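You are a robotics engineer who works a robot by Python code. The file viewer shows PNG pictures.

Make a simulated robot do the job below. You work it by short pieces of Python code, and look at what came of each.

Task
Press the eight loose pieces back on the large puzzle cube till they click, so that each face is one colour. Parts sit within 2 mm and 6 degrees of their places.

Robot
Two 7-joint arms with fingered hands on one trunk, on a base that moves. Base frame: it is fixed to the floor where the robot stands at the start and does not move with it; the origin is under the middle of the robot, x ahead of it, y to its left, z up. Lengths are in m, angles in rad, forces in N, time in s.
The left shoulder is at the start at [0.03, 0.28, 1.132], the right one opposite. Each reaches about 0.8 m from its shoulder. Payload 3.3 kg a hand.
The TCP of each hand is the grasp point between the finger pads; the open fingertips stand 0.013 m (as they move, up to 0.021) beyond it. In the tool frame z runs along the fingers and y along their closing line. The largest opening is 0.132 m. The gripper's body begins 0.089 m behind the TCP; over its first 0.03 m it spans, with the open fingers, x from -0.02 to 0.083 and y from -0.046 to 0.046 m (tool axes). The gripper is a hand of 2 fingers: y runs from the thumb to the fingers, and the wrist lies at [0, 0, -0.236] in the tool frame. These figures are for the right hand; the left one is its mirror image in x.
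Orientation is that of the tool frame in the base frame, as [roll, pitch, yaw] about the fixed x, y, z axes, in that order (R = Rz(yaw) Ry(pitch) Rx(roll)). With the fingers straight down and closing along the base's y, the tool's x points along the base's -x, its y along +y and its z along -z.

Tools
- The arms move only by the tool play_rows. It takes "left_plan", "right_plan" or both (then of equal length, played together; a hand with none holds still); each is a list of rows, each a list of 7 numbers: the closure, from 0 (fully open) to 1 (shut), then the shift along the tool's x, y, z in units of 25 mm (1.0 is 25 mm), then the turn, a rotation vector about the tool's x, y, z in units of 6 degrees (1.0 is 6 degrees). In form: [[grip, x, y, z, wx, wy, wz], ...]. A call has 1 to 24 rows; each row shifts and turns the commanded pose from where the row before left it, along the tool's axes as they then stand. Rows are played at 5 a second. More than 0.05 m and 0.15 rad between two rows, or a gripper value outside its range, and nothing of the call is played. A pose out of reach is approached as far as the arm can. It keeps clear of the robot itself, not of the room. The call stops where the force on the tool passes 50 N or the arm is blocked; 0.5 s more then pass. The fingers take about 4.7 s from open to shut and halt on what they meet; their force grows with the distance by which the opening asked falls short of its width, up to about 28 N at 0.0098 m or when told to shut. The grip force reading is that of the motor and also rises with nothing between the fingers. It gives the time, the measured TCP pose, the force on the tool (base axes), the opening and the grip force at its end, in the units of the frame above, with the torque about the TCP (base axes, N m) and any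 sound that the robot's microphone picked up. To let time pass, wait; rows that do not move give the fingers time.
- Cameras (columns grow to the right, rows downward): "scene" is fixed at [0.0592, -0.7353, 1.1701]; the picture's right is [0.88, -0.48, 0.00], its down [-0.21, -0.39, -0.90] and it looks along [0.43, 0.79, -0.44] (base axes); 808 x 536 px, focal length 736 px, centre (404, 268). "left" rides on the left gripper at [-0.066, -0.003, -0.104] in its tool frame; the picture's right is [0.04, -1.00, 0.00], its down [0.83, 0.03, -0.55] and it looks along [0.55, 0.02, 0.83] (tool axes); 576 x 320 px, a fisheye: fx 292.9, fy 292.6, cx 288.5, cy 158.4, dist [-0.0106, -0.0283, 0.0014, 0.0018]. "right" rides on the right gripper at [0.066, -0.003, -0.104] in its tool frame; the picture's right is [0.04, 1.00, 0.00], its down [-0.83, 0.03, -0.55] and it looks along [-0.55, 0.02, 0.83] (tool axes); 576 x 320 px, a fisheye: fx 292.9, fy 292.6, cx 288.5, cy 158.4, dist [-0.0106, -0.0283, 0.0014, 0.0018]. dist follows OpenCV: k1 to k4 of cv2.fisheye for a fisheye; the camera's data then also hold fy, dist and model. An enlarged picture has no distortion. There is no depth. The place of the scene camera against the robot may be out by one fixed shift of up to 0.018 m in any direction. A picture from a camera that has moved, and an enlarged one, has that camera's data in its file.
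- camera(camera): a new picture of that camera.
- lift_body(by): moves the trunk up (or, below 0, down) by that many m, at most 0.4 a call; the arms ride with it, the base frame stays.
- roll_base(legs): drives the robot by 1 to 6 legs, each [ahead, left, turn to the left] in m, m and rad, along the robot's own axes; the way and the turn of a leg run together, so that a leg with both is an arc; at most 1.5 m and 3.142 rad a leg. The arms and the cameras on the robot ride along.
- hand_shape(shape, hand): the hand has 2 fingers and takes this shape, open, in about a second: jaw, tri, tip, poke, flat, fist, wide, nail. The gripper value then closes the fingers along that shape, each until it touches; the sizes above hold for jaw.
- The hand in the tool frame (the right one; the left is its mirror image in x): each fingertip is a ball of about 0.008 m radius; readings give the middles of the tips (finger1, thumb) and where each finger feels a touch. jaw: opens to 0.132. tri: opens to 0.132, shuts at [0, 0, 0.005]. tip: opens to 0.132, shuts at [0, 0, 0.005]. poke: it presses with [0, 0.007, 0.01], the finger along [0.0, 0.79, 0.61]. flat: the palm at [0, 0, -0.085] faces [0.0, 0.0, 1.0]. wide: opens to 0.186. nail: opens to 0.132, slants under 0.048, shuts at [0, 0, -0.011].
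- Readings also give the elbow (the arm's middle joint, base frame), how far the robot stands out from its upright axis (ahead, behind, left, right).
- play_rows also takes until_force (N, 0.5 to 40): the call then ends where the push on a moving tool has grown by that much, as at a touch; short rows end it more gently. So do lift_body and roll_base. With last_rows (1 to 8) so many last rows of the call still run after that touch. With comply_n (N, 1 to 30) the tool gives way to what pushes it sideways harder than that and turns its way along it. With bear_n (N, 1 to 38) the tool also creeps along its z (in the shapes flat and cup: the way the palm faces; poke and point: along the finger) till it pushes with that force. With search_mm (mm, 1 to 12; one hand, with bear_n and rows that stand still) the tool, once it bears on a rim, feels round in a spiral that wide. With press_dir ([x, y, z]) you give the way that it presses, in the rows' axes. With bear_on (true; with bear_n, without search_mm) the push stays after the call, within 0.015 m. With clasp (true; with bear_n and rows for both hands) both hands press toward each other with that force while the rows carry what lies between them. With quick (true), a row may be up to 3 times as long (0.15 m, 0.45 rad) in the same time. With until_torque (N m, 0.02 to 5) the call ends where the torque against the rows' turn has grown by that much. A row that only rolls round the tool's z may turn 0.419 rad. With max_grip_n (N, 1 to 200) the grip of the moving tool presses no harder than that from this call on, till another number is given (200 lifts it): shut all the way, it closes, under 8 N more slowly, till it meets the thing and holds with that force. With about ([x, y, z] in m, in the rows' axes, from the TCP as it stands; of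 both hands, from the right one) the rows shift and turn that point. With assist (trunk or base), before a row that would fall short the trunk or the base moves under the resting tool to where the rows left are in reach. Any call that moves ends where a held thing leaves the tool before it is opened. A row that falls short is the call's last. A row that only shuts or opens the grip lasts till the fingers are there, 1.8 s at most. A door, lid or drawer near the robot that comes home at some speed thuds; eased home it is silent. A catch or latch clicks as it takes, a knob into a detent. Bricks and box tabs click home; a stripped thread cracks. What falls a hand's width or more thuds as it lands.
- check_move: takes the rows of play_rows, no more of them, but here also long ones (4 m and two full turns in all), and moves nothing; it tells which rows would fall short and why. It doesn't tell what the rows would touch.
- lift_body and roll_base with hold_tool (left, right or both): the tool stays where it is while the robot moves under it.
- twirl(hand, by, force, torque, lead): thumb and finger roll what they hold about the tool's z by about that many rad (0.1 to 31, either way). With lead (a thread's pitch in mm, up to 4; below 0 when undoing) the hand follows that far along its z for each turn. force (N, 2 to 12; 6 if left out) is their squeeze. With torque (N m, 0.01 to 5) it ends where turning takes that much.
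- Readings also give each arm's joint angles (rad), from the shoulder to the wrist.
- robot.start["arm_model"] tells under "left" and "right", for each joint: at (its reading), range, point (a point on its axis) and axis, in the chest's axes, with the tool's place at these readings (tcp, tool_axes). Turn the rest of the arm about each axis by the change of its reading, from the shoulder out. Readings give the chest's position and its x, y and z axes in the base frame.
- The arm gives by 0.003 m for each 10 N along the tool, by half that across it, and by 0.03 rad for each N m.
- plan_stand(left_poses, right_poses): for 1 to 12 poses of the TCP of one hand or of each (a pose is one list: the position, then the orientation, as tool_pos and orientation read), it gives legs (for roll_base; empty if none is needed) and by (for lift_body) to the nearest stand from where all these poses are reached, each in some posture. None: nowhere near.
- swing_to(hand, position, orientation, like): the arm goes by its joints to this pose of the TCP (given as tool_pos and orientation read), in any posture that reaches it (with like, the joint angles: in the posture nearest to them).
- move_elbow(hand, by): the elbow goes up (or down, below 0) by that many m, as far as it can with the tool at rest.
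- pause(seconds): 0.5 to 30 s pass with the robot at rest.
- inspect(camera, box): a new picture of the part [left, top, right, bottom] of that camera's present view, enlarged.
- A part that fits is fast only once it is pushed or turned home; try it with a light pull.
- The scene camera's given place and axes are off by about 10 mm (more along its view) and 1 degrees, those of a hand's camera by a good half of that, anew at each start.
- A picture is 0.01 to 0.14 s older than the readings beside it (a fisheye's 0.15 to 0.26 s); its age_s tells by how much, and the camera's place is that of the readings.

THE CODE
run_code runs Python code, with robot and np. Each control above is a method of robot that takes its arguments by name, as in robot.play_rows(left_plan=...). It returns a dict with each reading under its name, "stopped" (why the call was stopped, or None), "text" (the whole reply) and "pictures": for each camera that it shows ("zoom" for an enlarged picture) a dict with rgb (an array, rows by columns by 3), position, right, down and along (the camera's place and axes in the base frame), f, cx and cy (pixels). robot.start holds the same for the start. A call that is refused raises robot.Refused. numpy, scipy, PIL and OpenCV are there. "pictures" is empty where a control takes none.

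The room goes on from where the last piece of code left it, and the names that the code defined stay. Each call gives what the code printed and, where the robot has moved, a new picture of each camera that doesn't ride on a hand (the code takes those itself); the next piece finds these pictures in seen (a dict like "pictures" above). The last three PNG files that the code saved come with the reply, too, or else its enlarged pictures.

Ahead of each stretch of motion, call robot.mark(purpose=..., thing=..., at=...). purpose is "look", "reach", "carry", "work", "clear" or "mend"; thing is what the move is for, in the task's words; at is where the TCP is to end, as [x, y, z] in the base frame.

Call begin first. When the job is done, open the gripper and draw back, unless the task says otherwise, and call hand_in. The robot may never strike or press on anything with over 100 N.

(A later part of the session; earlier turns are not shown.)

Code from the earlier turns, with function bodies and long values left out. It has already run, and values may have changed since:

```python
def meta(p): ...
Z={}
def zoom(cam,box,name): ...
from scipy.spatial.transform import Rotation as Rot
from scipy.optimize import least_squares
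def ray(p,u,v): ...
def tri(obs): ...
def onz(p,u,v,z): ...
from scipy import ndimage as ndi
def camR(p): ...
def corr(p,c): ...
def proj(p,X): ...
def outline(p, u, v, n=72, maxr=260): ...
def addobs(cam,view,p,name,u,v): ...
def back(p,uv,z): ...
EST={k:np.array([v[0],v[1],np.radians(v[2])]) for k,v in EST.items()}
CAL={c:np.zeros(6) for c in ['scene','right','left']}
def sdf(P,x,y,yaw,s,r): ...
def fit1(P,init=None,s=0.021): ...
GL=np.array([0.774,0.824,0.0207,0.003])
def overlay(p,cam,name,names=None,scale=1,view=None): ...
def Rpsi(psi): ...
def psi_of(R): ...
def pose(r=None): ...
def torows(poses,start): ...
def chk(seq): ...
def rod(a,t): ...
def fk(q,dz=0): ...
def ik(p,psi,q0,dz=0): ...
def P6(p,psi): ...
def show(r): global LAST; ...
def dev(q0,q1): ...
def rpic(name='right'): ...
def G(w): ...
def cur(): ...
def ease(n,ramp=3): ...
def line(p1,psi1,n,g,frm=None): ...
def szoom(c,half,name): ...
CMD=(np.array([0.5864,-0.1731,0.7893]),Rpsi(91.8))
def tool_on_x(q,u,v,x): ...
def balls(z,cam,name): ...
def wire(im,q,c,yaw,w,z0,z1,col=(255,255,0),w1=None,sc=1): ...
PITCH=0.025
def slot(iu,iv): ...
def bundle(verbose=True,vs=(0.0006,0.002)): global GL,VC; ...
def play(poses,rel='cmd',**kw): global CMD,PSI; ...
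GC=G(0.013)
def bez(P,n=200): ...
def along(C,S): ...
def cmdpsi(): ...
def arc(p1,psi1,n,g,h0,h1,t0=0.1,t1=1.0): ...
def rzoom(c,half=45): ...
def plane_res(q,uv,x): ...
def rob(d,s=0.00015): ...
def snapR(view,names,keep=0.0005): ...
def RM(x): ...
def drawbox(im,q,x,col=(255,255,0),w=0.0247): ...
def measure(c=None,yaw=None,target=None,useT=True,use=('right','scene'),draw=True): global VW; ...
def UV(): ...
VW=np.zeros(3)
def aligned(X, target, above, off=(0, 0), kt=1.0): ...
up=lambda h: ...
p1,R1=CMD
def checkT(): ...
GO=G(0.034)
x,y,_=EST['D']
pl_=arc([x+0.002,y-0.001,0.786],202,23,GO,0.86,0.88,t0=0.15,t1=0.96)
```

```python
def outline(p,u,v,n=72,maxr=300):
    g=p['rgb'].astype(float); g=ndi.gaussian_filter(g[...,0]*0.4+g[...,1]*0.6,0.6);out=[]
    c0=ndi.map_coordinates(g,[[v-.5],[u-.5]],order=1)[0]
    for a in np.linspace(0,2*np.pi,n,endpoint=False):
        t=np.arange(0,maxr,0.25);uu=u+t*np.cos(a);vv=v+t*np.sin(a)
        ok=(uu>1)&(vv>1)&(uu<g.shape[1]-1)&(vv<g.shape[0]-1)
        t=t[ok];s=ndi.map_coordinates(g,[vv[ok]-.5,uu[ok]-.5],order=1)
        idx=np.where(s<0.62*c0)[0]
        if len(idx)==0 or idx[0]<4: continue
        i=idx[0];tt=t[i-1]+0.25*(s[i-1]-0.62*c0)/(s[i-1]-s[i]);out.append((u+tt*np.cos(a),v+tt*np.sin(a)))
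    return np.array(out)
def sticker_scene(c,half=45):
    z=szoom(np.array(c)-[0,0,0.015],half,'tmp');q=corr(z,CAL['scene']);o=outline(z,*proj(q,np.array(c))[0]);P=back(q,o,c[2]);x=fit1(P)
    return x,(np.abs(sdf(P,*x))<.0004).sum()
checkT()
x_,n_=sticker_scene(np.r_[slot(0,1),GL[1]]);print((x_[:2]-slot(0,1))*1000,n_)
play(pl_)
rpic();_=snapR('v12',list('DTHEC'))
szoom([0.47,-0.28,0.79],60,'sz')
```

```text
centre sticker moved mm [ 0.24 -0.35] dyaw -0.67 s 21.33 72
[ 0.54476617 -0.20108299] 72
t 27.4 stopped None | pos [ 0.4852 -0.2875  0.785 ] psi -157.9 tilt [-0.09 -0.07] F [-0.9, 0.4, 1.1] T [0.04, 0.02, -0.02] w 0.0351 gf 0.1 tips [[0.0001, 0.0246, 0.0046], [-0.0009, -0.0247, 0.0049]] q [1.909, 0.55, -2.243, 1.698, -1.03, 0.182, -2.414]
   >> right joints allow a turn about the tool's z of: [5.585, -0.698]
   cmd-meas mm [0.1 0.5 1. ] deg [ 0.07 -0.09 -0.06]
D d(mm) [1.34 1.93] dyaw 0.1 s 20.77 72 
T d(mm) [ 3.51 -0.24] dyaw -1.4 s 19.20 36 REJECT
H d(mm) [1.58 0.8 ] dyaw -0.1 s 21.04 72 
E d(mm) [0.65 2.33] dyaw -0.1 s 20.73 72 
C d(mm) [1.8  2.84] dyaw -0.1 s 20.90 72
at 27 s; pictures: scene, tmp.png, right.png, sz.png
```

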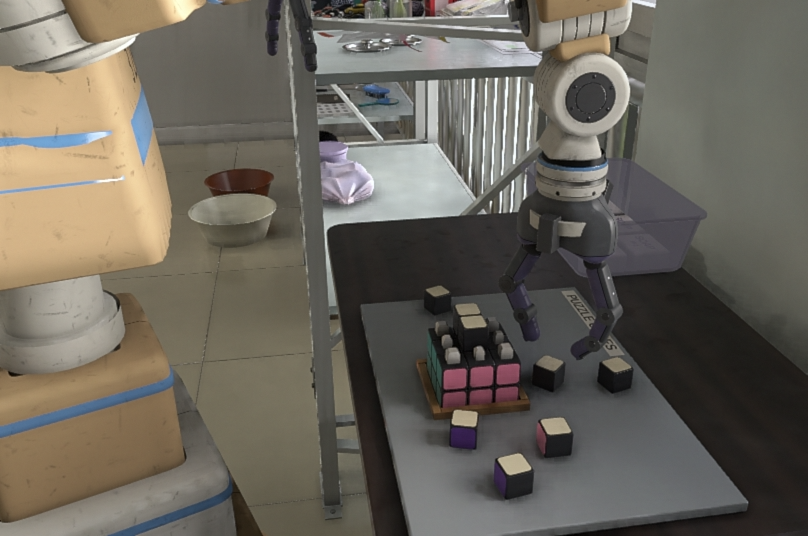

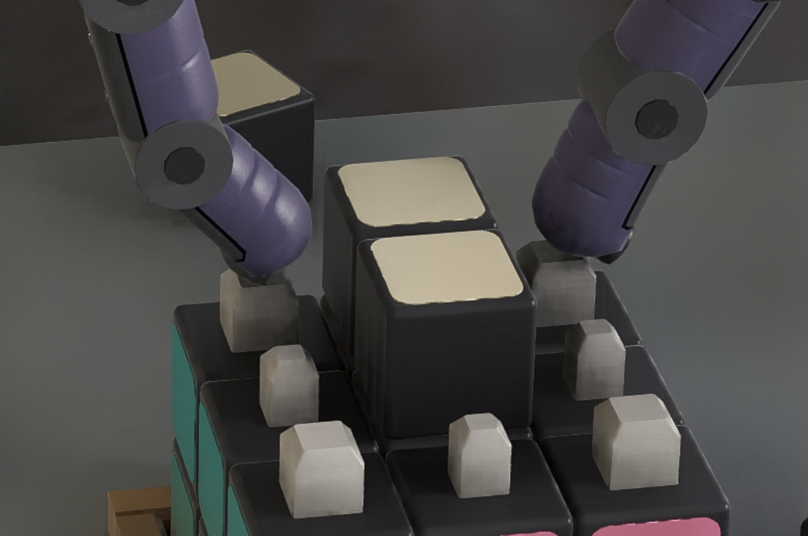

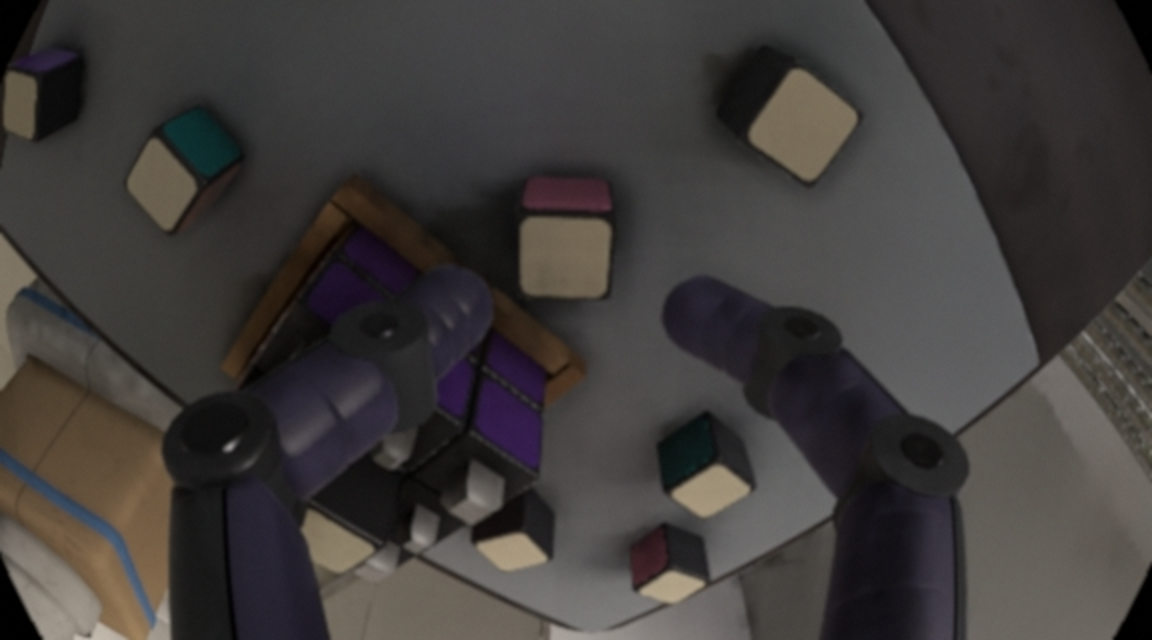

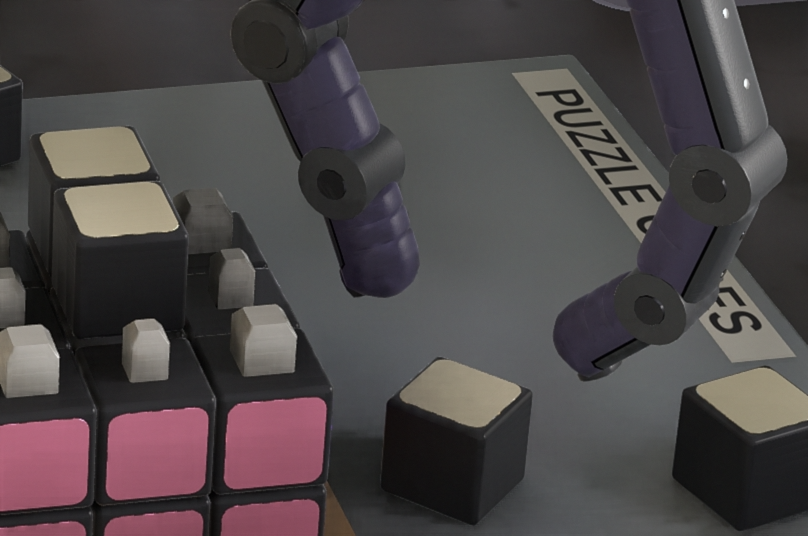

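```python
bundle(vs=(0.0015,0.004))
EST0={k:v.copy() for k,v in EST.items()}
MOUNT=np.array([0.066,-0.0027,-0.1037])
def truetcp(z,v):
    R=pose()[1];pc=z['position']-R.apply(MOUNT)
    return pc+camR(z)@v[:3]+np.cross(camR(z)@v[3:],pc-z['position'])
def locate(names):
    # true TCP from known stickers in the hand camera
    global VW
    q=corr(robot.camera(camera='right')['pictures']['right'],CAL['right']);L=[]
    for n in names:
        c=np.array([*EST[n][:2],GL[1] if n=='T' else GL[0]]);cu=proj(q,c)[0]
        if not(20<cu[0]<556 and 20<cu[1]<300): continue
        z=rzoom(c,48);zq=corr(z,CAL['right']);o=outline(z,*proj(zq,c)[0])
        if len(o)<40: continue
        P=back(zq,o,c[2]);x=fit1(P);k=np.abs(sdf(P,*x))<0.0005
        if k.sum()>50 and abs(x[3]-GL[2])<0.001: L.append((z,o[k],np.r_[c,0,0,EST[n][2]],n))
    f=lambda v:np.concatenate([plane_res(corr(z,CAL['right']+v),o,X)/0.0004*(2 if n==names[0] else 1) for z,o,X,n in L]+[v[:3]/0.002,v[3:]/0.004])
    v=least_squares(f,np.zeros(6),x_scale=.001).x;pt=truetcp(L[0][0],v);VW=pt-pose()[0]
    print(' located by',[l[3] for l in L],'true',np.round(pt,4),'true-read',np.round(VW*1000,1),'true-cmd',np.round((pt-CMD[0])*1000,1));return pt
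pt=locate(list('DHEC'));locate(['D'])
PLACED=[(0,0),(0,1)]
def updateT():
    A=[];B=[];Y=[]
    for s in PLACED:
        try: x,n=sticker_scene(np.r_[slot(*s),GL[1]])
        except Exception: continue
        if n>=66 and abs(x[3]-GL[2])<0.0004: A.append(np.array(s)*PITCH);B.append(x[:2]);Y.append((x[2]-EST['T'][2]+np.pi/4)%(np.pi/2)-np.pi/4)
    A=np.array(A);B=np.array(B);a0=EST['T'][2]
    def f(t):
        a=t[2];M=np.array([[np.sin(a),-np.cos(a)],[np.cos(a),np.sin(a)]]);return np.r_[((t[:2]+A@M-B)/0.00015).ravel(),(a-a0-np.array(Y))/0.006]
    s=least_squares(f,EST['T']);print(' cube moved mm',np.round((s.x[:2]-EST['T'][:2])*1000,2),'deg %.2f'%np.degrees(s.x[2]-a0),'n',len(A),'res',np.round(np.abs(s.fun).max(),1));EST['T']=s.x
updateT()
```

```text
GL [0.7569 0.8068 0.0212 0.0033] [0.0011 0.0011 0.0001 0.0001] cost 59.068773970622416 17
A [ 0.364  -0.3867] 79.0 [0.82 0.82]
B [ 0.3628 -0.3171] 50.7 [0.73 0.74]
C [ 0.4244 -0.3655] 69.4 [0.76 0.74]
D [ 0.4837 -0.2857] 22.1 [0.68 0.67]
E [ 0.5381 -0.3207] 84.7 [0.78 0.73]
F [ 0.5891 -0.1728] 1.6 [0.82 0.84]
G [ 0.4695 -0.1004] 0.8 [0.75 0.87]
H [ 0.4616 -0.1743] 62.3 [0.67 0.74]
T [ 0.4141 -0.252 ] 69.4 [0.64 0.67]
scene [ 0.0077  0.0183 -0.0028  0.0101  0.0073  0.0117] [0.002  0.001  0.0023 0.0007 0.0027 0.0014]
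right [-0.001  -0.0025  0.0083  0.0106 -0.0016 -0.0006] [0.0005 0.0005 0.0011 0.0018 0.0023 0.0028]
left [ 0.0016 -0.0007 -0.0021  0.0034 -0.0011 -0.0014] [0.0022 0.0025 0.0027 0.0048 0.0041 0.0041]
r2v [ 0.      0.0003 -0.0002 -0.0007 -0.0003  0.0015]
r3v [-0.0006  0.0002  0.0018 -0.0008 -0.0031 -0.0021]
v11 [ 0.0015 -0.0001 -0.0012  0.0015  0.0013  0.0003]
v12 [ 0.0006  0.0013 -0.0007  0.0017  0.0026  0.0002]
 located by ['D', 'H', 'E', 'C'] true [ 0.486 -0.289  0.786] true-read [ 0.8 -1.5  1. ] true-cmd [ 0.7 -1.9  0. ]
 located by ['D'] true [ 0.4865 -0.2888  0.787 ] true-read [ 1.3 -1.3  2. ] true-cmd [ 1.2 -1.8  1. ]
 cube moved mm [ 0.34 -0.21] deg -0.24 n 2 res 1.6
at 27 s; pictures: tmp.png
```

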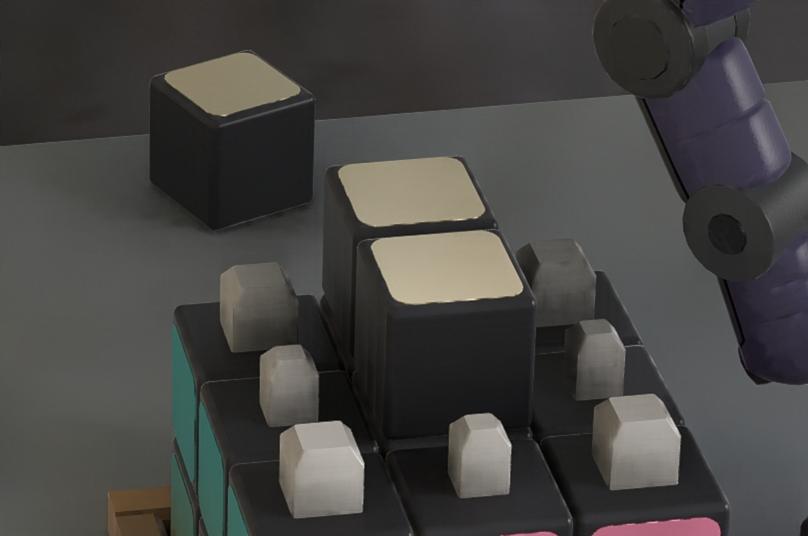

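```python
pt=np.array([0.4862,-0.2889,0.7864]);x,y,a=EST['D']
goal=np.array([x+0.0003,y-0.0007,GL[0]+0.0006]);d=goal-pt;p0=CMD[0];R0=CMD[1]
S=[(.4,.1),(.85,.32),(1,.6),(1,.85),(1,1)]
pl_=[(GO,p0+np.r_[d[:2]*a_,d[2]*b_],R0) for a_,b_ in S]
r=play(pl_,until_force=3)
if not r['stopped']:
    pt=locate(['D','E','H']);print(np.round((pt-goal)*1000,1))
    if np.abs(pt-goal).max()<0.0015: play([(GC,CMD[0],CMD[1])],max_grip_n=13)
X=measure(c=[x,y,GL[0]],yaw=a,useT=False)
szoom([0.47,-0.28,0.775],60,'sz3');rpic()
```

```text
t 29.0 stopped None | pos [ 0.4832 -0.2851  0.757 ] psi -158.1 tilt [-0.09 -0.07] F [1.2, 0.8, 0.2] T [0.02, -0.01, -0.01] w 0.0351 gf 0.3 tips [[0.0001, 0.0246, 0.0046], [-0.0009, -0.0247, 0.0049]] q [1.834, 0.536, -2.255, 1.669, -0.986, 0.131, -2.417]
   >> right joints allow a turn about the tool's z of: [5.585, -0.698]
   cmd-meas mm [-0.1  0.6  0.1] deg [ 0.07 -0.09  0.06]
 located by ['D', 'E', 'H'] true [ 0.4833 -0.2868  0.7572] true-read [ 0.1 -1.7  0.2] true-cmd [ 0.2 -2.3  0.1]
[-0.6 -0.4 -0.3]
t 30.2 stopped None | pos [ 0.4834 -0.2846  0.7565] psi -158.1 tilt [-0.09 -0.07] F [0.4, 0.1, -0.6] T [-0.04, -0.01, -0.01] w 0.0222 gf 12.7 tips [[-0.0006, 0.0158, 0.0044], [0.0003, -0.0179, 0.0044]] q [1.833, 0.534, -2.253, 1.669, -0.984, 0.129, -2.417]
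   >> right_mean force: [-0.04, 0.24, 0.0]
   >> right_touch: [[0.0003, 0.0117, 0.0041], [-0.0003, -0.013, 0.0037]]
   >> right joints allow a turn about the tool's z of: [5.585, -0.698]
   cmd-meas mm [-0.3  0.1  0.6] deg [ 0.07 -0.09  0.06]
 piece top [ 0.4843 -0.2838  0.7565] tilt [-1.1 -0.6] yaw 22.1 inl [(72, 72), (51, 58)] hand true-read mm [ 1.1 -0.9 -0.2]
 in tool mm [ 0.4 -1.6 -0.2] above cube top mm -50.3
at 30 s; pictures: scene, sz.png, sz3.png, right.png
```

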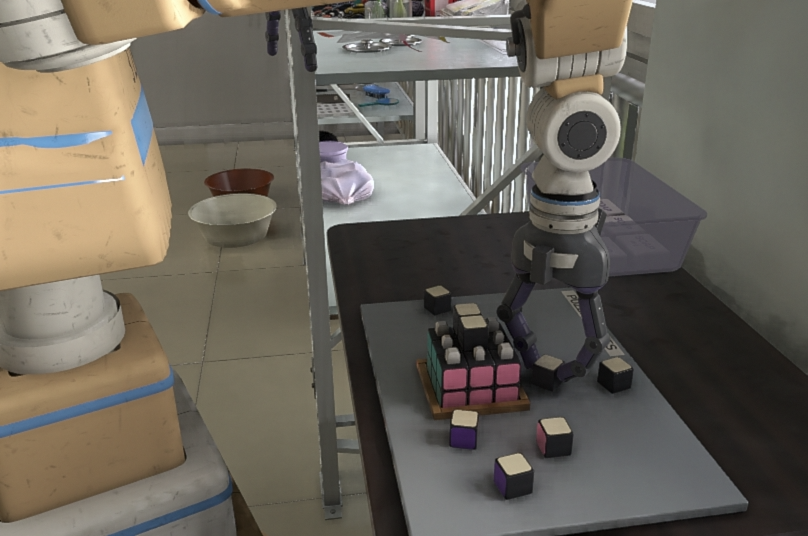

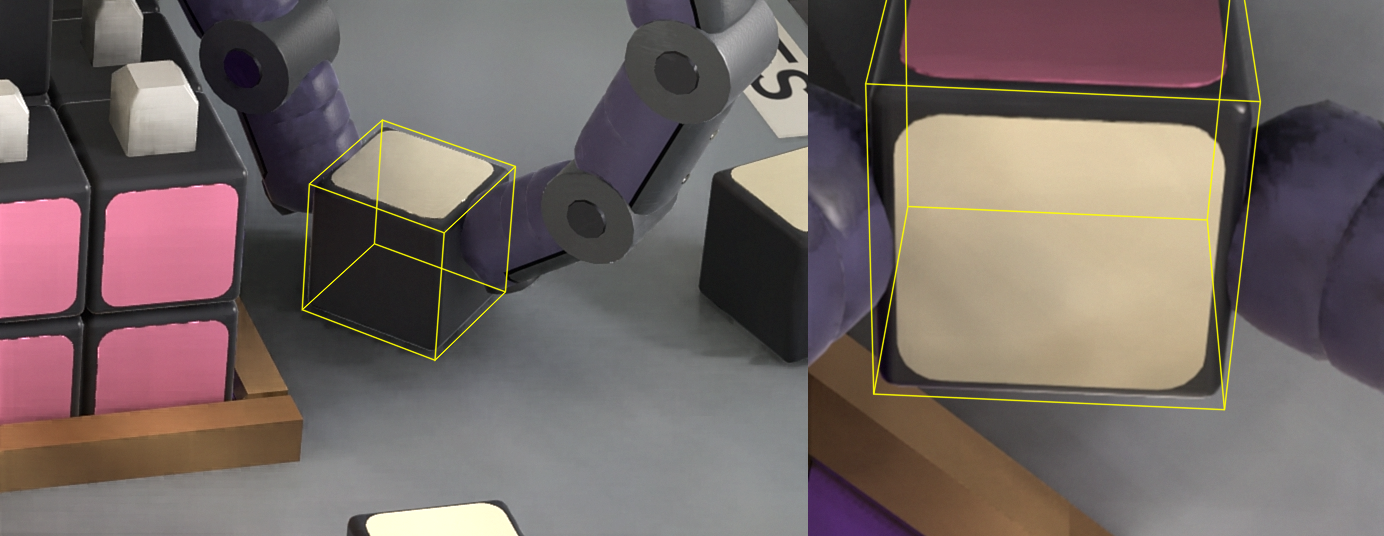

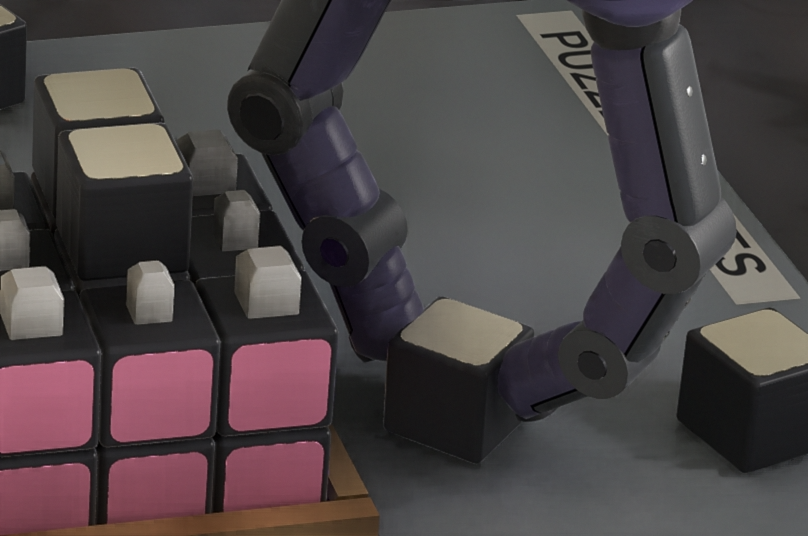

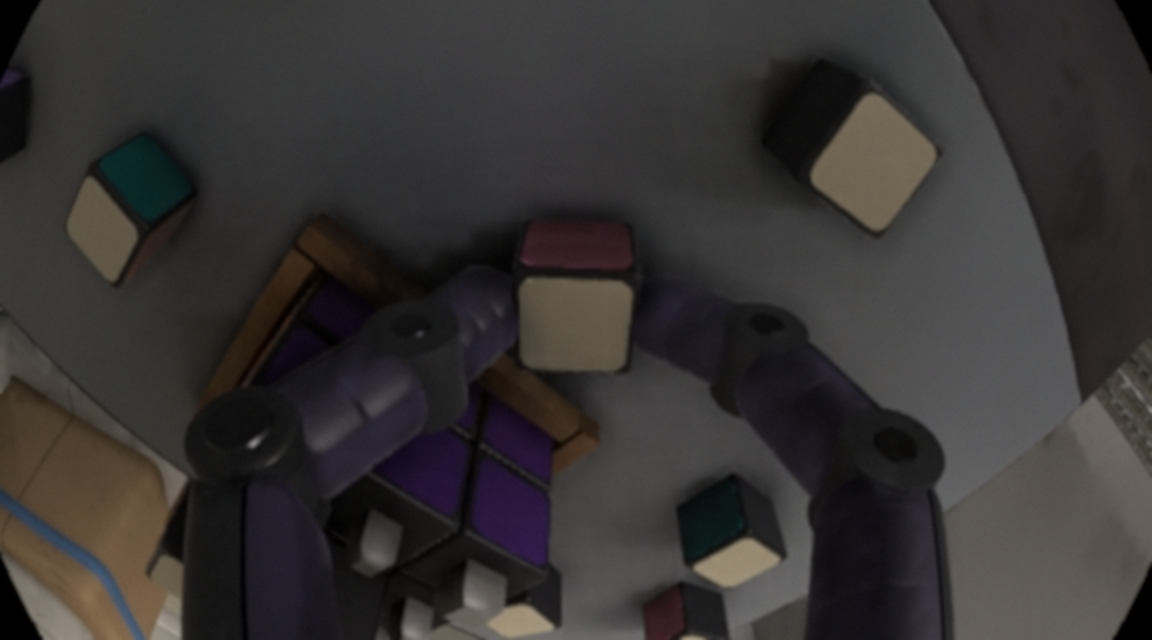

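```python
p,R=pose();pr=robot.camera(camera='right')['pictures']['right'];q=corr(pr,CAL['right']);p=pr['position']-R.apply(MOUNT)
for nm,L in [('grip',[(409,325),(767,323),(231,425),(894,444)]),('35',[(379,324),(803,327),(215,430),(921,451)])]:
    print(nm,[np.round(tool_on_x(q,uv[0]/2,uv[1]/2,x_)*1000,1) for uv,x_ in zip(L,[.0105,.0105,.0115,.0115])])
qs=corr(Z['sz3'],CAL['scene'])
for uv,x_ in [((332,249),-.0105),((592,365),-.0105),((258,116),-.0115),((659,255),-.0115)]:
    o,d=ray(qs,*uv);o=R.inv().apply(o-np.array([0.4836,-0.2862,0.757]));d=R.inv().apply(d);print(np.round((o+d*(x_-o[0])/d[0])*1000,1))
def handpts(w):
    k=(w-0.022)/0.013;P=[]
    F=[(0.0185+.0065*k,.0047,.008),(0.0375+.0045*k,-.0165-.002*k,.0085),(0.048+.003*k,-.049-.001*k,.0095),(0.031,-.095,.0095)]
    T=[(-0.0185-.0065*k,.0047,.008),(-0.030-.004*k,-.022-.0005*k,.0085),(-0.050-.002*k,-.050-.001*k,.0095),(-0.031,-.095,.0095)]
    for C in (F,T):
        C=np.array(C)
        for i in range(3):
            for s in np.linspace(0,1,9): y,z,r_=C[i]+(C[i+1]-C[i])*s;P.append([0,y,z,r_])
        for i in (1,2):
            for sx in (-1,0,1):
                for t in np.linspace(0,6.28,13): P.append([sx*(C[i,2]+.002),C[i,0]+(C[i,2]+.0005)*np.cos(t),C[i,1]+(C[i,2]+.0005)*np.sin(t),0])
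    return np.array(P)
LOOSE=list('ABCEGH')
def boxes(skip=()):
    a=EST['T'][2];zt=GL[1];B=[('cube',slot(0,0),a,.0375,zt-.075,zt-.025),('tray',slot(0,0),a,.047,zt-.075,zt-.064)]
    for iu in(-1,0,1):
        for iv in(-1,0,1):
            s=(iu,iv)
            if s in PLACED: B.append((f'p{s}',slot(*s),a,.0123,zt-.025,zt))
            else: h=.0055 if iu and iv else .004;B+=[(f'peg{s}',slot(*s),a,h,zt-.025,zt-.017),(f'peg{s}',slot(*s),a,h-.002,zt-.025,zt-.013)]
    return B+[(n,EST[n][:2],EST[n][2],.0123,GL[0]-.025,GL[0]) for n in LOOSE if n not in skip]
def clear(p,R,w,held=None,skip=()):
    H=handpts(w);W=p+R.apply(H[:,:3]);rad=H[:,3]
    if held is not None:
        g=np.linspace(-.0122,.0122,9);Q=np.array([[i,j,k] for i in g for j in g for k in (0.001,.013,.0255)]);W=np.r_[W,p+(R*held).apply(Q)];rad=np.r_[rad,np.zeros(len(Q))]
    best=(9,'')
    for n,c,a,h,z0,z1 in boxes(skip):
        L=Rot.from_euler('z',-a).apply(W-[c[0],c[1],(z0+z1)/2]);Q=np.abs(L)-[h,h,(z1-z0)/2]
        d=(np.linalg.norm(np.maximum(Q,0),axis=1)+np.minimum(Q.max(1),0)-rad).min();best=min(best,(round(float(d),4),n))
    return best
ID=Rot.identity()
def vet(pl,w,held=None,skip=()):
    print([(round(c*1000),n) for c,n in (clear(p,Rpsi(a) if np.isscalar(a) else a,w,held,skip) for g,p,a in pl)])
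    rows=np.array(torows([(g,p,Rpsi(a) if np.isscalar(a) else a) for g,p,a in pl],CMD));print(' max step',np.linalg.norm(rows[:,1:4],axis=1).max()*25,'mm',np.linalg.norm(rows[:,4:],axis=1).max()*6,'deg')
tg=np.r_[slot(0,-1)+UV().T@[0,-0.003],GL[1]+0.0155]
pl_=arc(tg,np.degrees(EST['T'][2]),23,GC,0.85,0.875,t0=0.17,t1=0.92);vet(pl_,0.022,ID)
```

```text
grip [array([ 10.5, -29.2, -17.7]), array([ 10.5,  31.7, -13.1]), array([ 11.5, -49.1, -45.4]), array([ 11.5,  42.8, -44.7])]
35 [array([ 10.5, -34.4, -17.7]), array([ 10.5,  38.4, -14. ]), array([ 11.5, -51.3, -46.8]), array([ 11.5,  46.9, -46.5])]
[-10.5 -28.9 -16.3]
[-10.5  34.1 -11.6]
[-11.5 -48.9 -43.3]
[-11.5  46.2 -43.6]
[(4, 'cube'), (5, 'cube'), (8, 'cube'), (14, 'cube'), (18, 'cube'), (21, 'cube'), (21, 'cube'), (22, 'cube'), (26, 'cube'), (30, 'cube'), (29, 'peg(1, -1)'), (29, 'peg(1, -1)'), (29, 'p(0, 0)'), (25, 'p(0, 0)'), (22, 'p(0, 0)'), (21, 'p(0, 0)'), (19, 'p(0, 0)'), (16, 'p(0, 0)'), (10, 'p(0, 0)'), (4, 'p(0, 0)'), (3, 'p(0, 0)'), (4, 'p(0, 0)'), (3, 'peg(0, -1)')]
 max step 8.613627649267997 mm 8.440708658500526 deg
at 30 s; pictures: none, as the robot has not moved
```

```python
def handpts(w):
    k=(w-0.022)/0.013;P=[]
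    F=[(0.0182+.0065*k,.0047,.008),(0.034+.0055*k,-.0125-.001*k,.0085),(0.0455+.003*k,-.044-.002*k,.0095),(0.031,-.09,.0095)]
    T=[(-0.0185-.0065*k,.0047,.008),(-0.029-.0054*k,-.017-.0005*k,.0085),(-0.049-.0023*k,-.0445-.0015*k,.0095),(-0.031,-.09,.0095)]
    for C in (F,T):
        C=np.array(C)
        for i in range(3):
            for s in np.linspace(0,1,9): y,z,r_=C[i]+(C[i+1]-C[i])*s;P.append([0,y,z,r_])
        for i in (1,2):
            for sx in (-1,0,1):
                for t in np.linspace(0,6.28,13): P.append([sx*(C[i,2]+.002),C[i,0]+(C[i,2]+.0005)*np.cos(t),C[i,1]+(C[i,2]+.0005)*np.sin(t),0])
    return np.array(P)
robot.mark(purpose='carry',thing='pink edge piece',at=[*map(float,slot(0,-1)),0.815])
play(pl_)
VW=np.zeros(3);X=measure(target=(0,-1));rpic()
```

```text
t 31.7 stopped stopped in row 6 (right hand): the held thing left the tool; the commanded pose is now the measured one | pos [ 0.4819 -0.2842  0.794 ] psi -168.0 tilt [0.14 0.18] F [-0.6, -0.5, -0.9] T [-0.02, 0.02, 0.02] w 0.0106 gf 0.1 tips [[-0.0001, 0.0111, 0.0056], [0.0008, -0.0144, 0.0038]] q [1.913, 0.569, -2.197, 1.73, -1.073, 0.171, -2.227]
   >> right joints allow a turn about the tool's z of: [5.236, -0.873]
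   >> stopped in row 6 (right hand): the held thing left the tool; the commanded pose is now the measured one
   cmd-meas mm [0. 0. 0.] deg [0. 0. 0.]
 piece top [ 0.4814 -0.2945  0.7964] tilt [-0.2  1.4] yaw 269.3 inl [(20, 38), (7, 41), (46, 54)] hand true-read mm [ 1.  -3.6 -2. ]
 in tool mm [-2.9  6.2 -4.4] above cube top mm -10.4
 off (u,v) mm: top [77.59  9.29] bottom [77.04  9.01] dyaw 20.1
at 32 s; pictures: scene, sz.png, right.png
```

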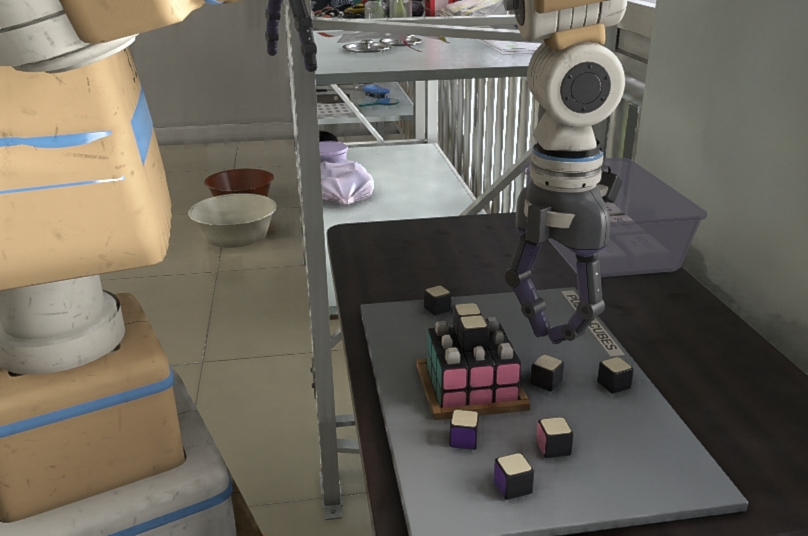

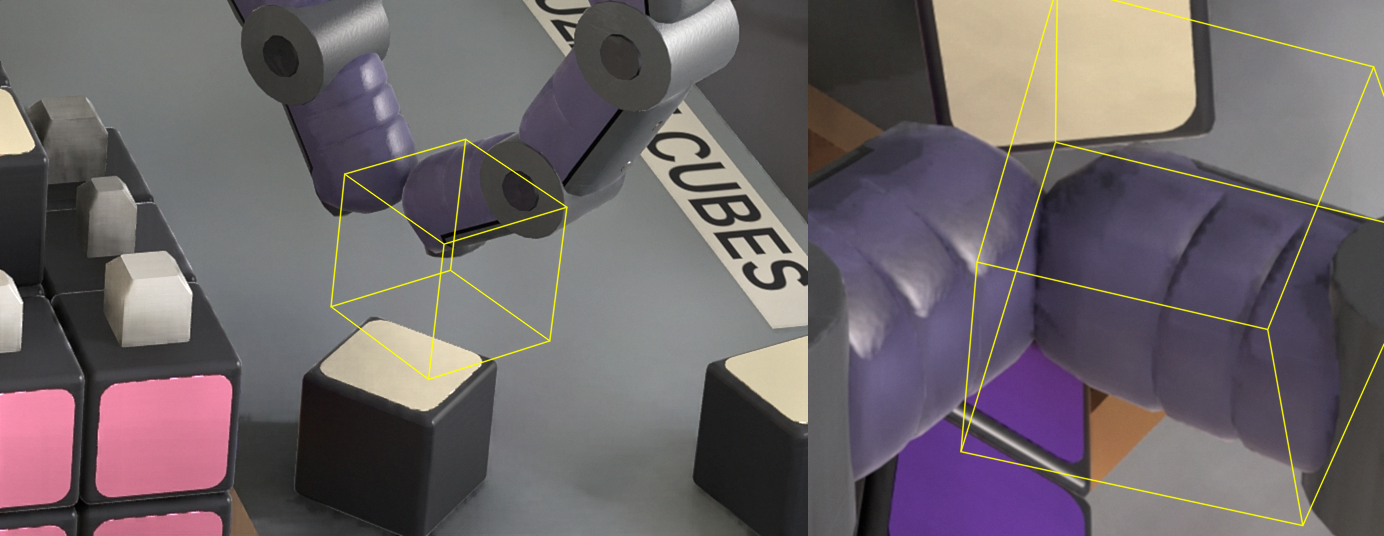

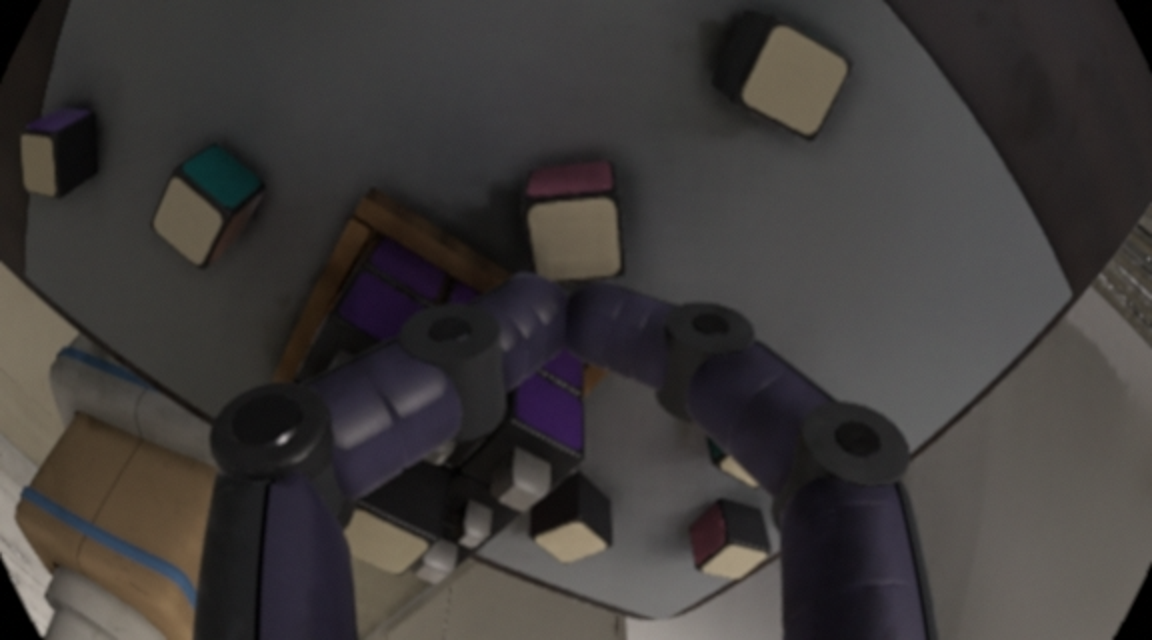

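```python
x_,n_=sticker_scene(np.r_[EST['D'][:2],GL[0]]);print(x_,n_,np.degrees(x_[2])%90)
EST['D']=np.array([x_[0],x_[1],np.radians(np.degrees(x_[2])%90)])
updateT()
pt=locate(list('EH'))
x,y,a=EST['D'];psi=180+np.degrees(a)
for dz in (0.02,0.01,0,-0.002): print(clear(np.array([x,y,GL[0]+dz]),Rpsi(psi),0.035))
rpic()
```

```text
[ 0.48310412 -0.28386782  0.38233626  0.0212397   0.00327226] 51 21.906254189767466
 cube moved mm [ 0.01 -0.  ] deg 0.04 n 2 res 1.8
 located by ['E', 'H'] true [ 0.4821 -0.2856  0.7915] true-read [ 0.2 -1.4 -2.5] true-cmd [ 0.2 -1.4 -2.5]
(0.0061, 'cube')
(0.0016, 'cube')
(0.0005, 'peg(1, 1)')
(0.0003, 'peg(1, 1)')
at 32 s; pictures: tmp.png, right.png
```

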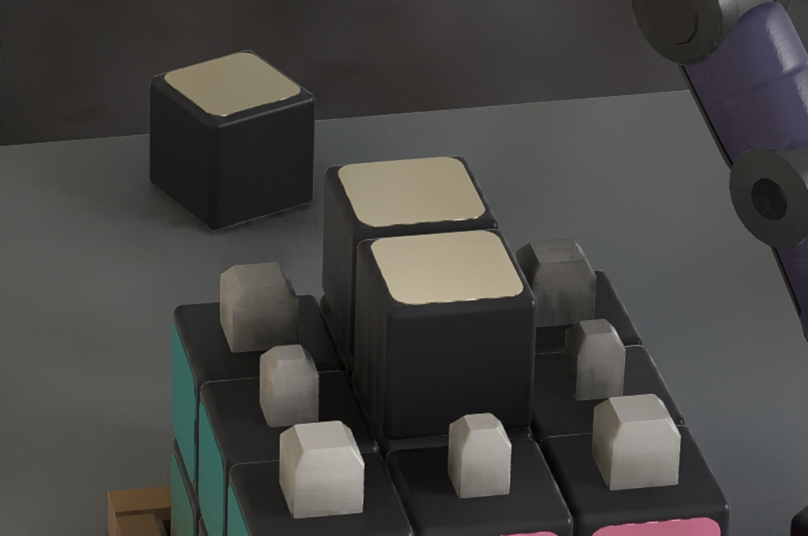

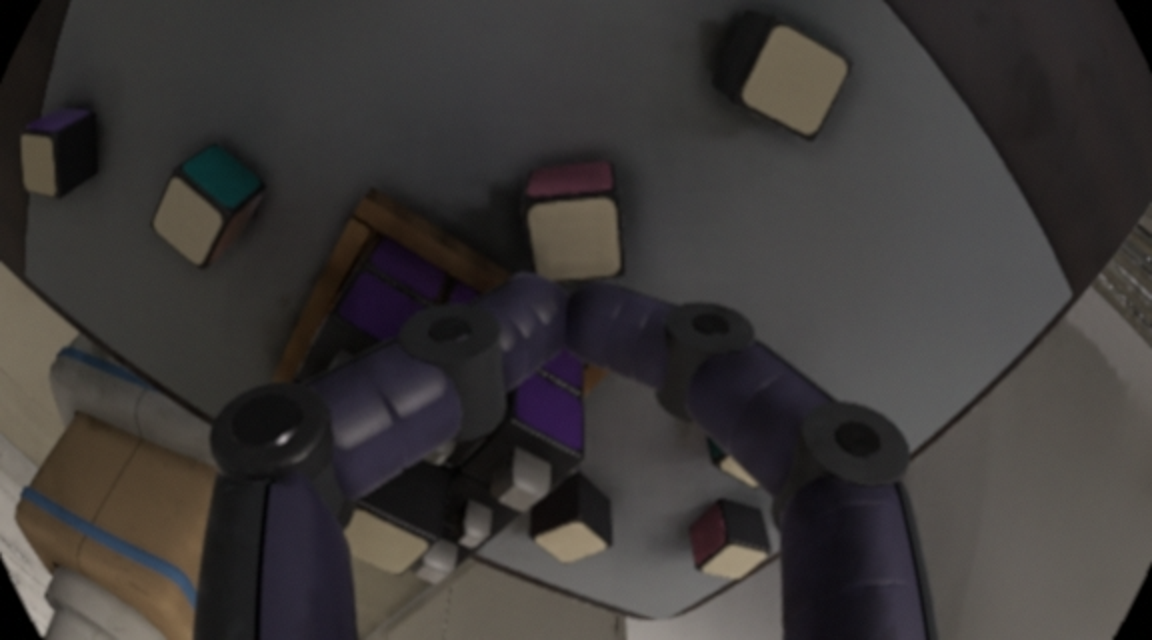

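```python
robot.mark(purpose='mend',thing='pink edge piece',at=[float(x),float(y),0.7545])
PSI=192
goal=np.array([x+0.0007,y-0.0018,GL[0]-0.0024]);off=np.array([0.2,-2.0,0.0])/1000   # true-cmd seen here before
p1=goal-off;p0=CMD[0]
S=[(.15,.03),(.45,.1),(.8,.2),(1,.35),(1,.55),(1,.75),(1,.92),(1,1)]
pl_=[(GO,p0+np.r_[(p1-p0)[:2]*a_,(p1-p0)[2]*b_],192+(psi-192)*a_) for a_,b_ in S];vet(pl_,0.035)
r=play(pl_,until_force=3,max_grip_n=200)
pt=locate(['D','E','H']);print(np.round((pt-goal)*1000,1))
szoom([x,y,0.76],32,'sz3');rpic()
```

```text
[(16, 'cube'), (15, 'cube'), (13, 'cube'), (9, 'cube'), (4, 'cube'), (1, 'cube'), (1, 'cube'), (1, 'peg(1, 1)')]
 max step 7.907659026113234 mm 3.4671889664186537 deg
t 34.1 stopped None | pos [ 0.4847 -0.2837  0.7543] psi -158.1 tilt [-0.18 -0.17] F [-0.2, -0.1, 0.7] T [-0.04, 0.02, -0.01] w 0.033 gf 0.0 tips [[0.0004, 0.0243, 0.0054], [0.0, -0.026, 0.0054]] q [1.822, 0.531, -2.241, 1.662, -0.995, 0.124, -2.419]
   >> right joints allow a turn about the tool's z of: [5.585, -0.698]
   cmd-meas mm [-1.1  0.   0.2] deg [ 0.17 -0.18 -0.04]
 located by ['D', 'E', 'H'] true [ 0.4837 -0.2854  0.7551] true-read [-1.  -1.7  0.8] true-cmd [ 0.1 -1.7  0.6]
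[-0.1  0.3  0.6]
at 34 s; pictures: scene, sz3.png, right.png
```

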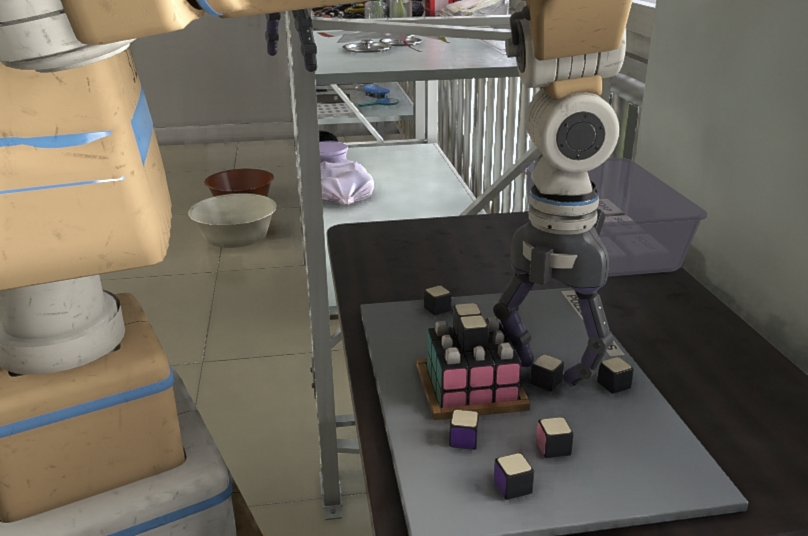

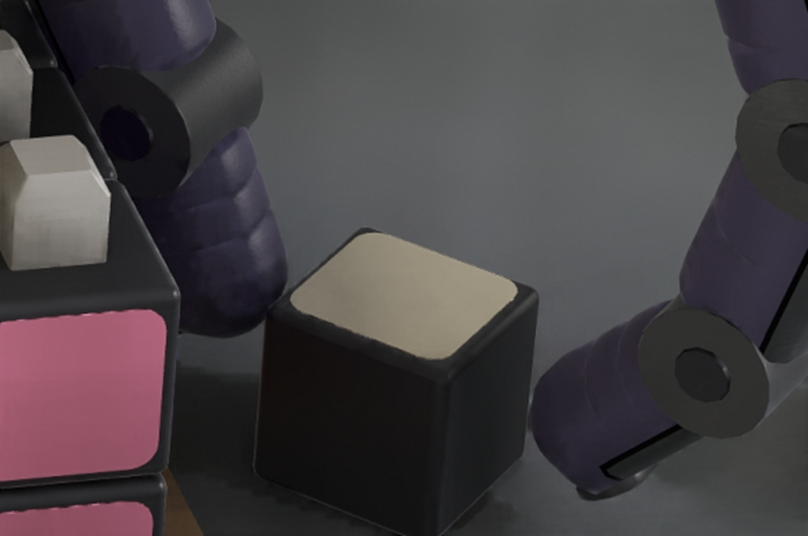

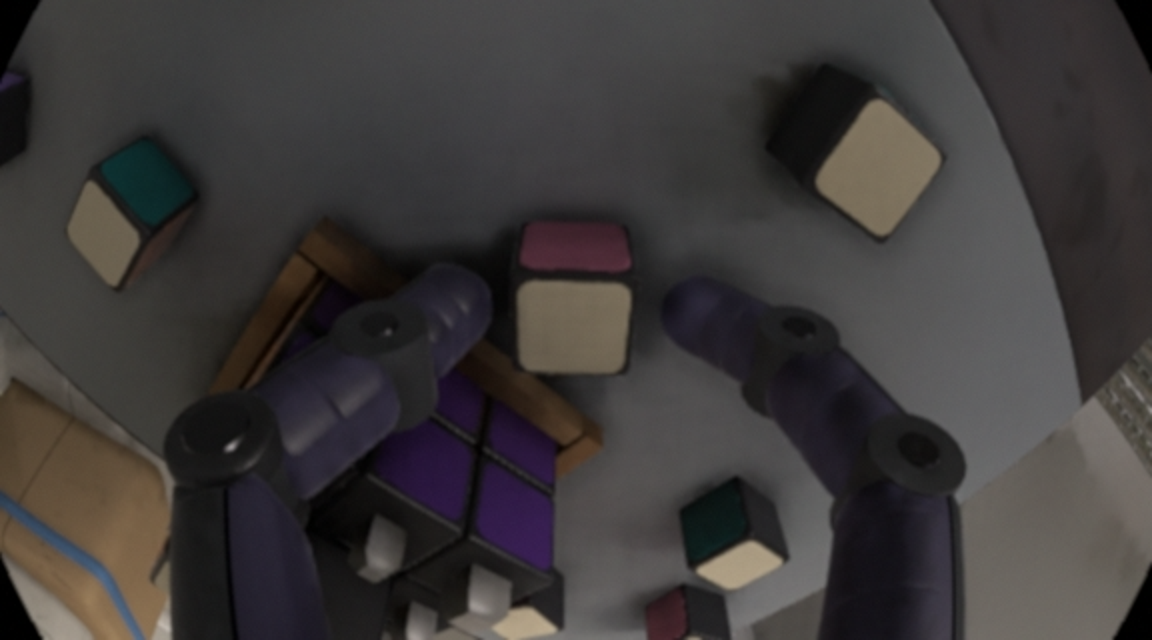

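```python
p1=CMD[0]-up(0.0006)
play([(G(0.030),p1,CMD[1]),(GC,p1,CMD[1])])
X=measure(c=[x,y,GL[0]],yaw=a,useT=False,draw=False)
```

```text
t 35.5 stopped None | pos [ 0.4844 -0.284   0.7539] psi -158.1 tilt [-0.18 -0.17] F [-0.5, 0.1, 0.0] T [0.01, 0.01, 0.0] w 0.0201 gf 19.8 tips [[0.0001, 0.0171, 0.0055], [-0.0001, -0.017, 0.005]] q [1.82, 0.532, -2.241, 1.662, -0.995, 0.122, -2.419]
   >> right_touch: [[0.0, 0.0119, 0.005], [-0.0001, -0.0122, 0.004]]
   >> right joints allow a turn about the tool's z of: [5.585, -0.698]
   cmd-meas mm [-0.8  0.3 -0. ] deg [ 0.17 -0.18 -0.04]
 piece top [ 0.4838 -0.2846  0.7576] tilt [ 0.2 -0.1] yaw 22.0 inl [(72, 72), (51, 60)] hand true-read mm [ 1.3 -1.1 -0.4]
 in tool mm [-1.6 -1.1 -4.1] above cube top mm -49.1
at 36 s; pictures: scene, sz.png
```

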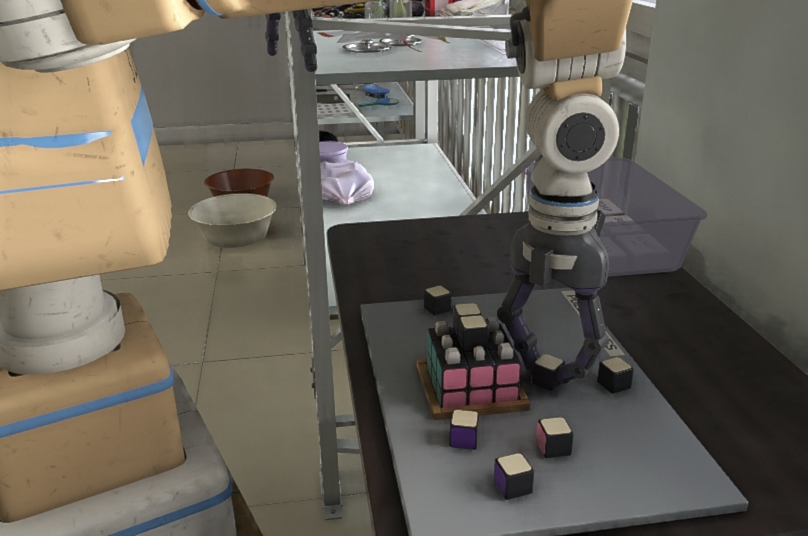

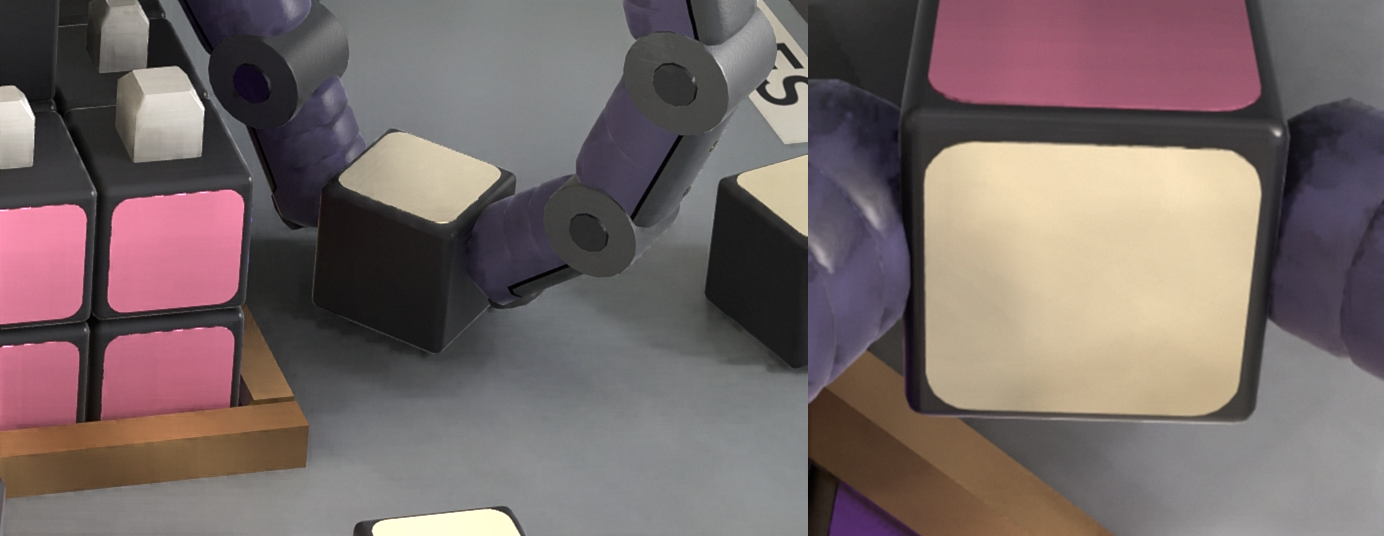

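```python
robot.mark(purpose='carry',thing='pink edge piece',at=[*map(float,slot(0,-1)),0.812])
tg=np.r_[slot(0,-1)+UV().T@[0,-0.004],GL[1]+0.0155-0.0035]
pl_=arc(tg,np.degrees(EST['T'][2]),23,GC,0.85,0.875,t0=0.17,t1=0.92)
r=play(pl_)
if not r['stopped']:
    VW=np.zeros(3);X=measure(c=pose()[0]+up(0.004),target=(0,-1))
rpic()
```

```text
t 40.3 stopped None | pos [ 0.405  -0.281   0.8207] psi 69.4 tilt [-0.52  0.01] F [0.0, -0.5, 0.4] T [-0.01, -0.02, 0.02] w 0.0201 gf 20.2 tips [[0.0001, 0.0171, 0.0055], [-0.0001, -0.017, 0.005]] q [1.965, 0.716, -2.079, 2.135, -1.204, 0.08, 0.157]
   >> right_touch: [[0.0, 0.0125, 0.0043], [0.0, -0.0115, 0.0041]]
   >> right joints allow a turn about the tool's z of: [2.793, -3.142]
   cmd-meas mm [-0.8  1.6 -1.9] deg [-0.01 -0.52 -0.12]
 T not usable 47 0.013438302707878382
 piece top [ 0.4045 -0.279   0.8237] tilt [0.4 0.7] yaw 69.7 inl [(59, 72), (72, 72)] hand true-read mm [-0.2  0.8  0.8]
 in tool mm [-1.   0.7 -2.2] above cube top mm 16.9
 off (u,v) mm: top [ 0.22 -3.56] bottom [-0.12 -3.49] dyaw 0.5
at 40 s; pictures: scene, sz.png, right.png
```

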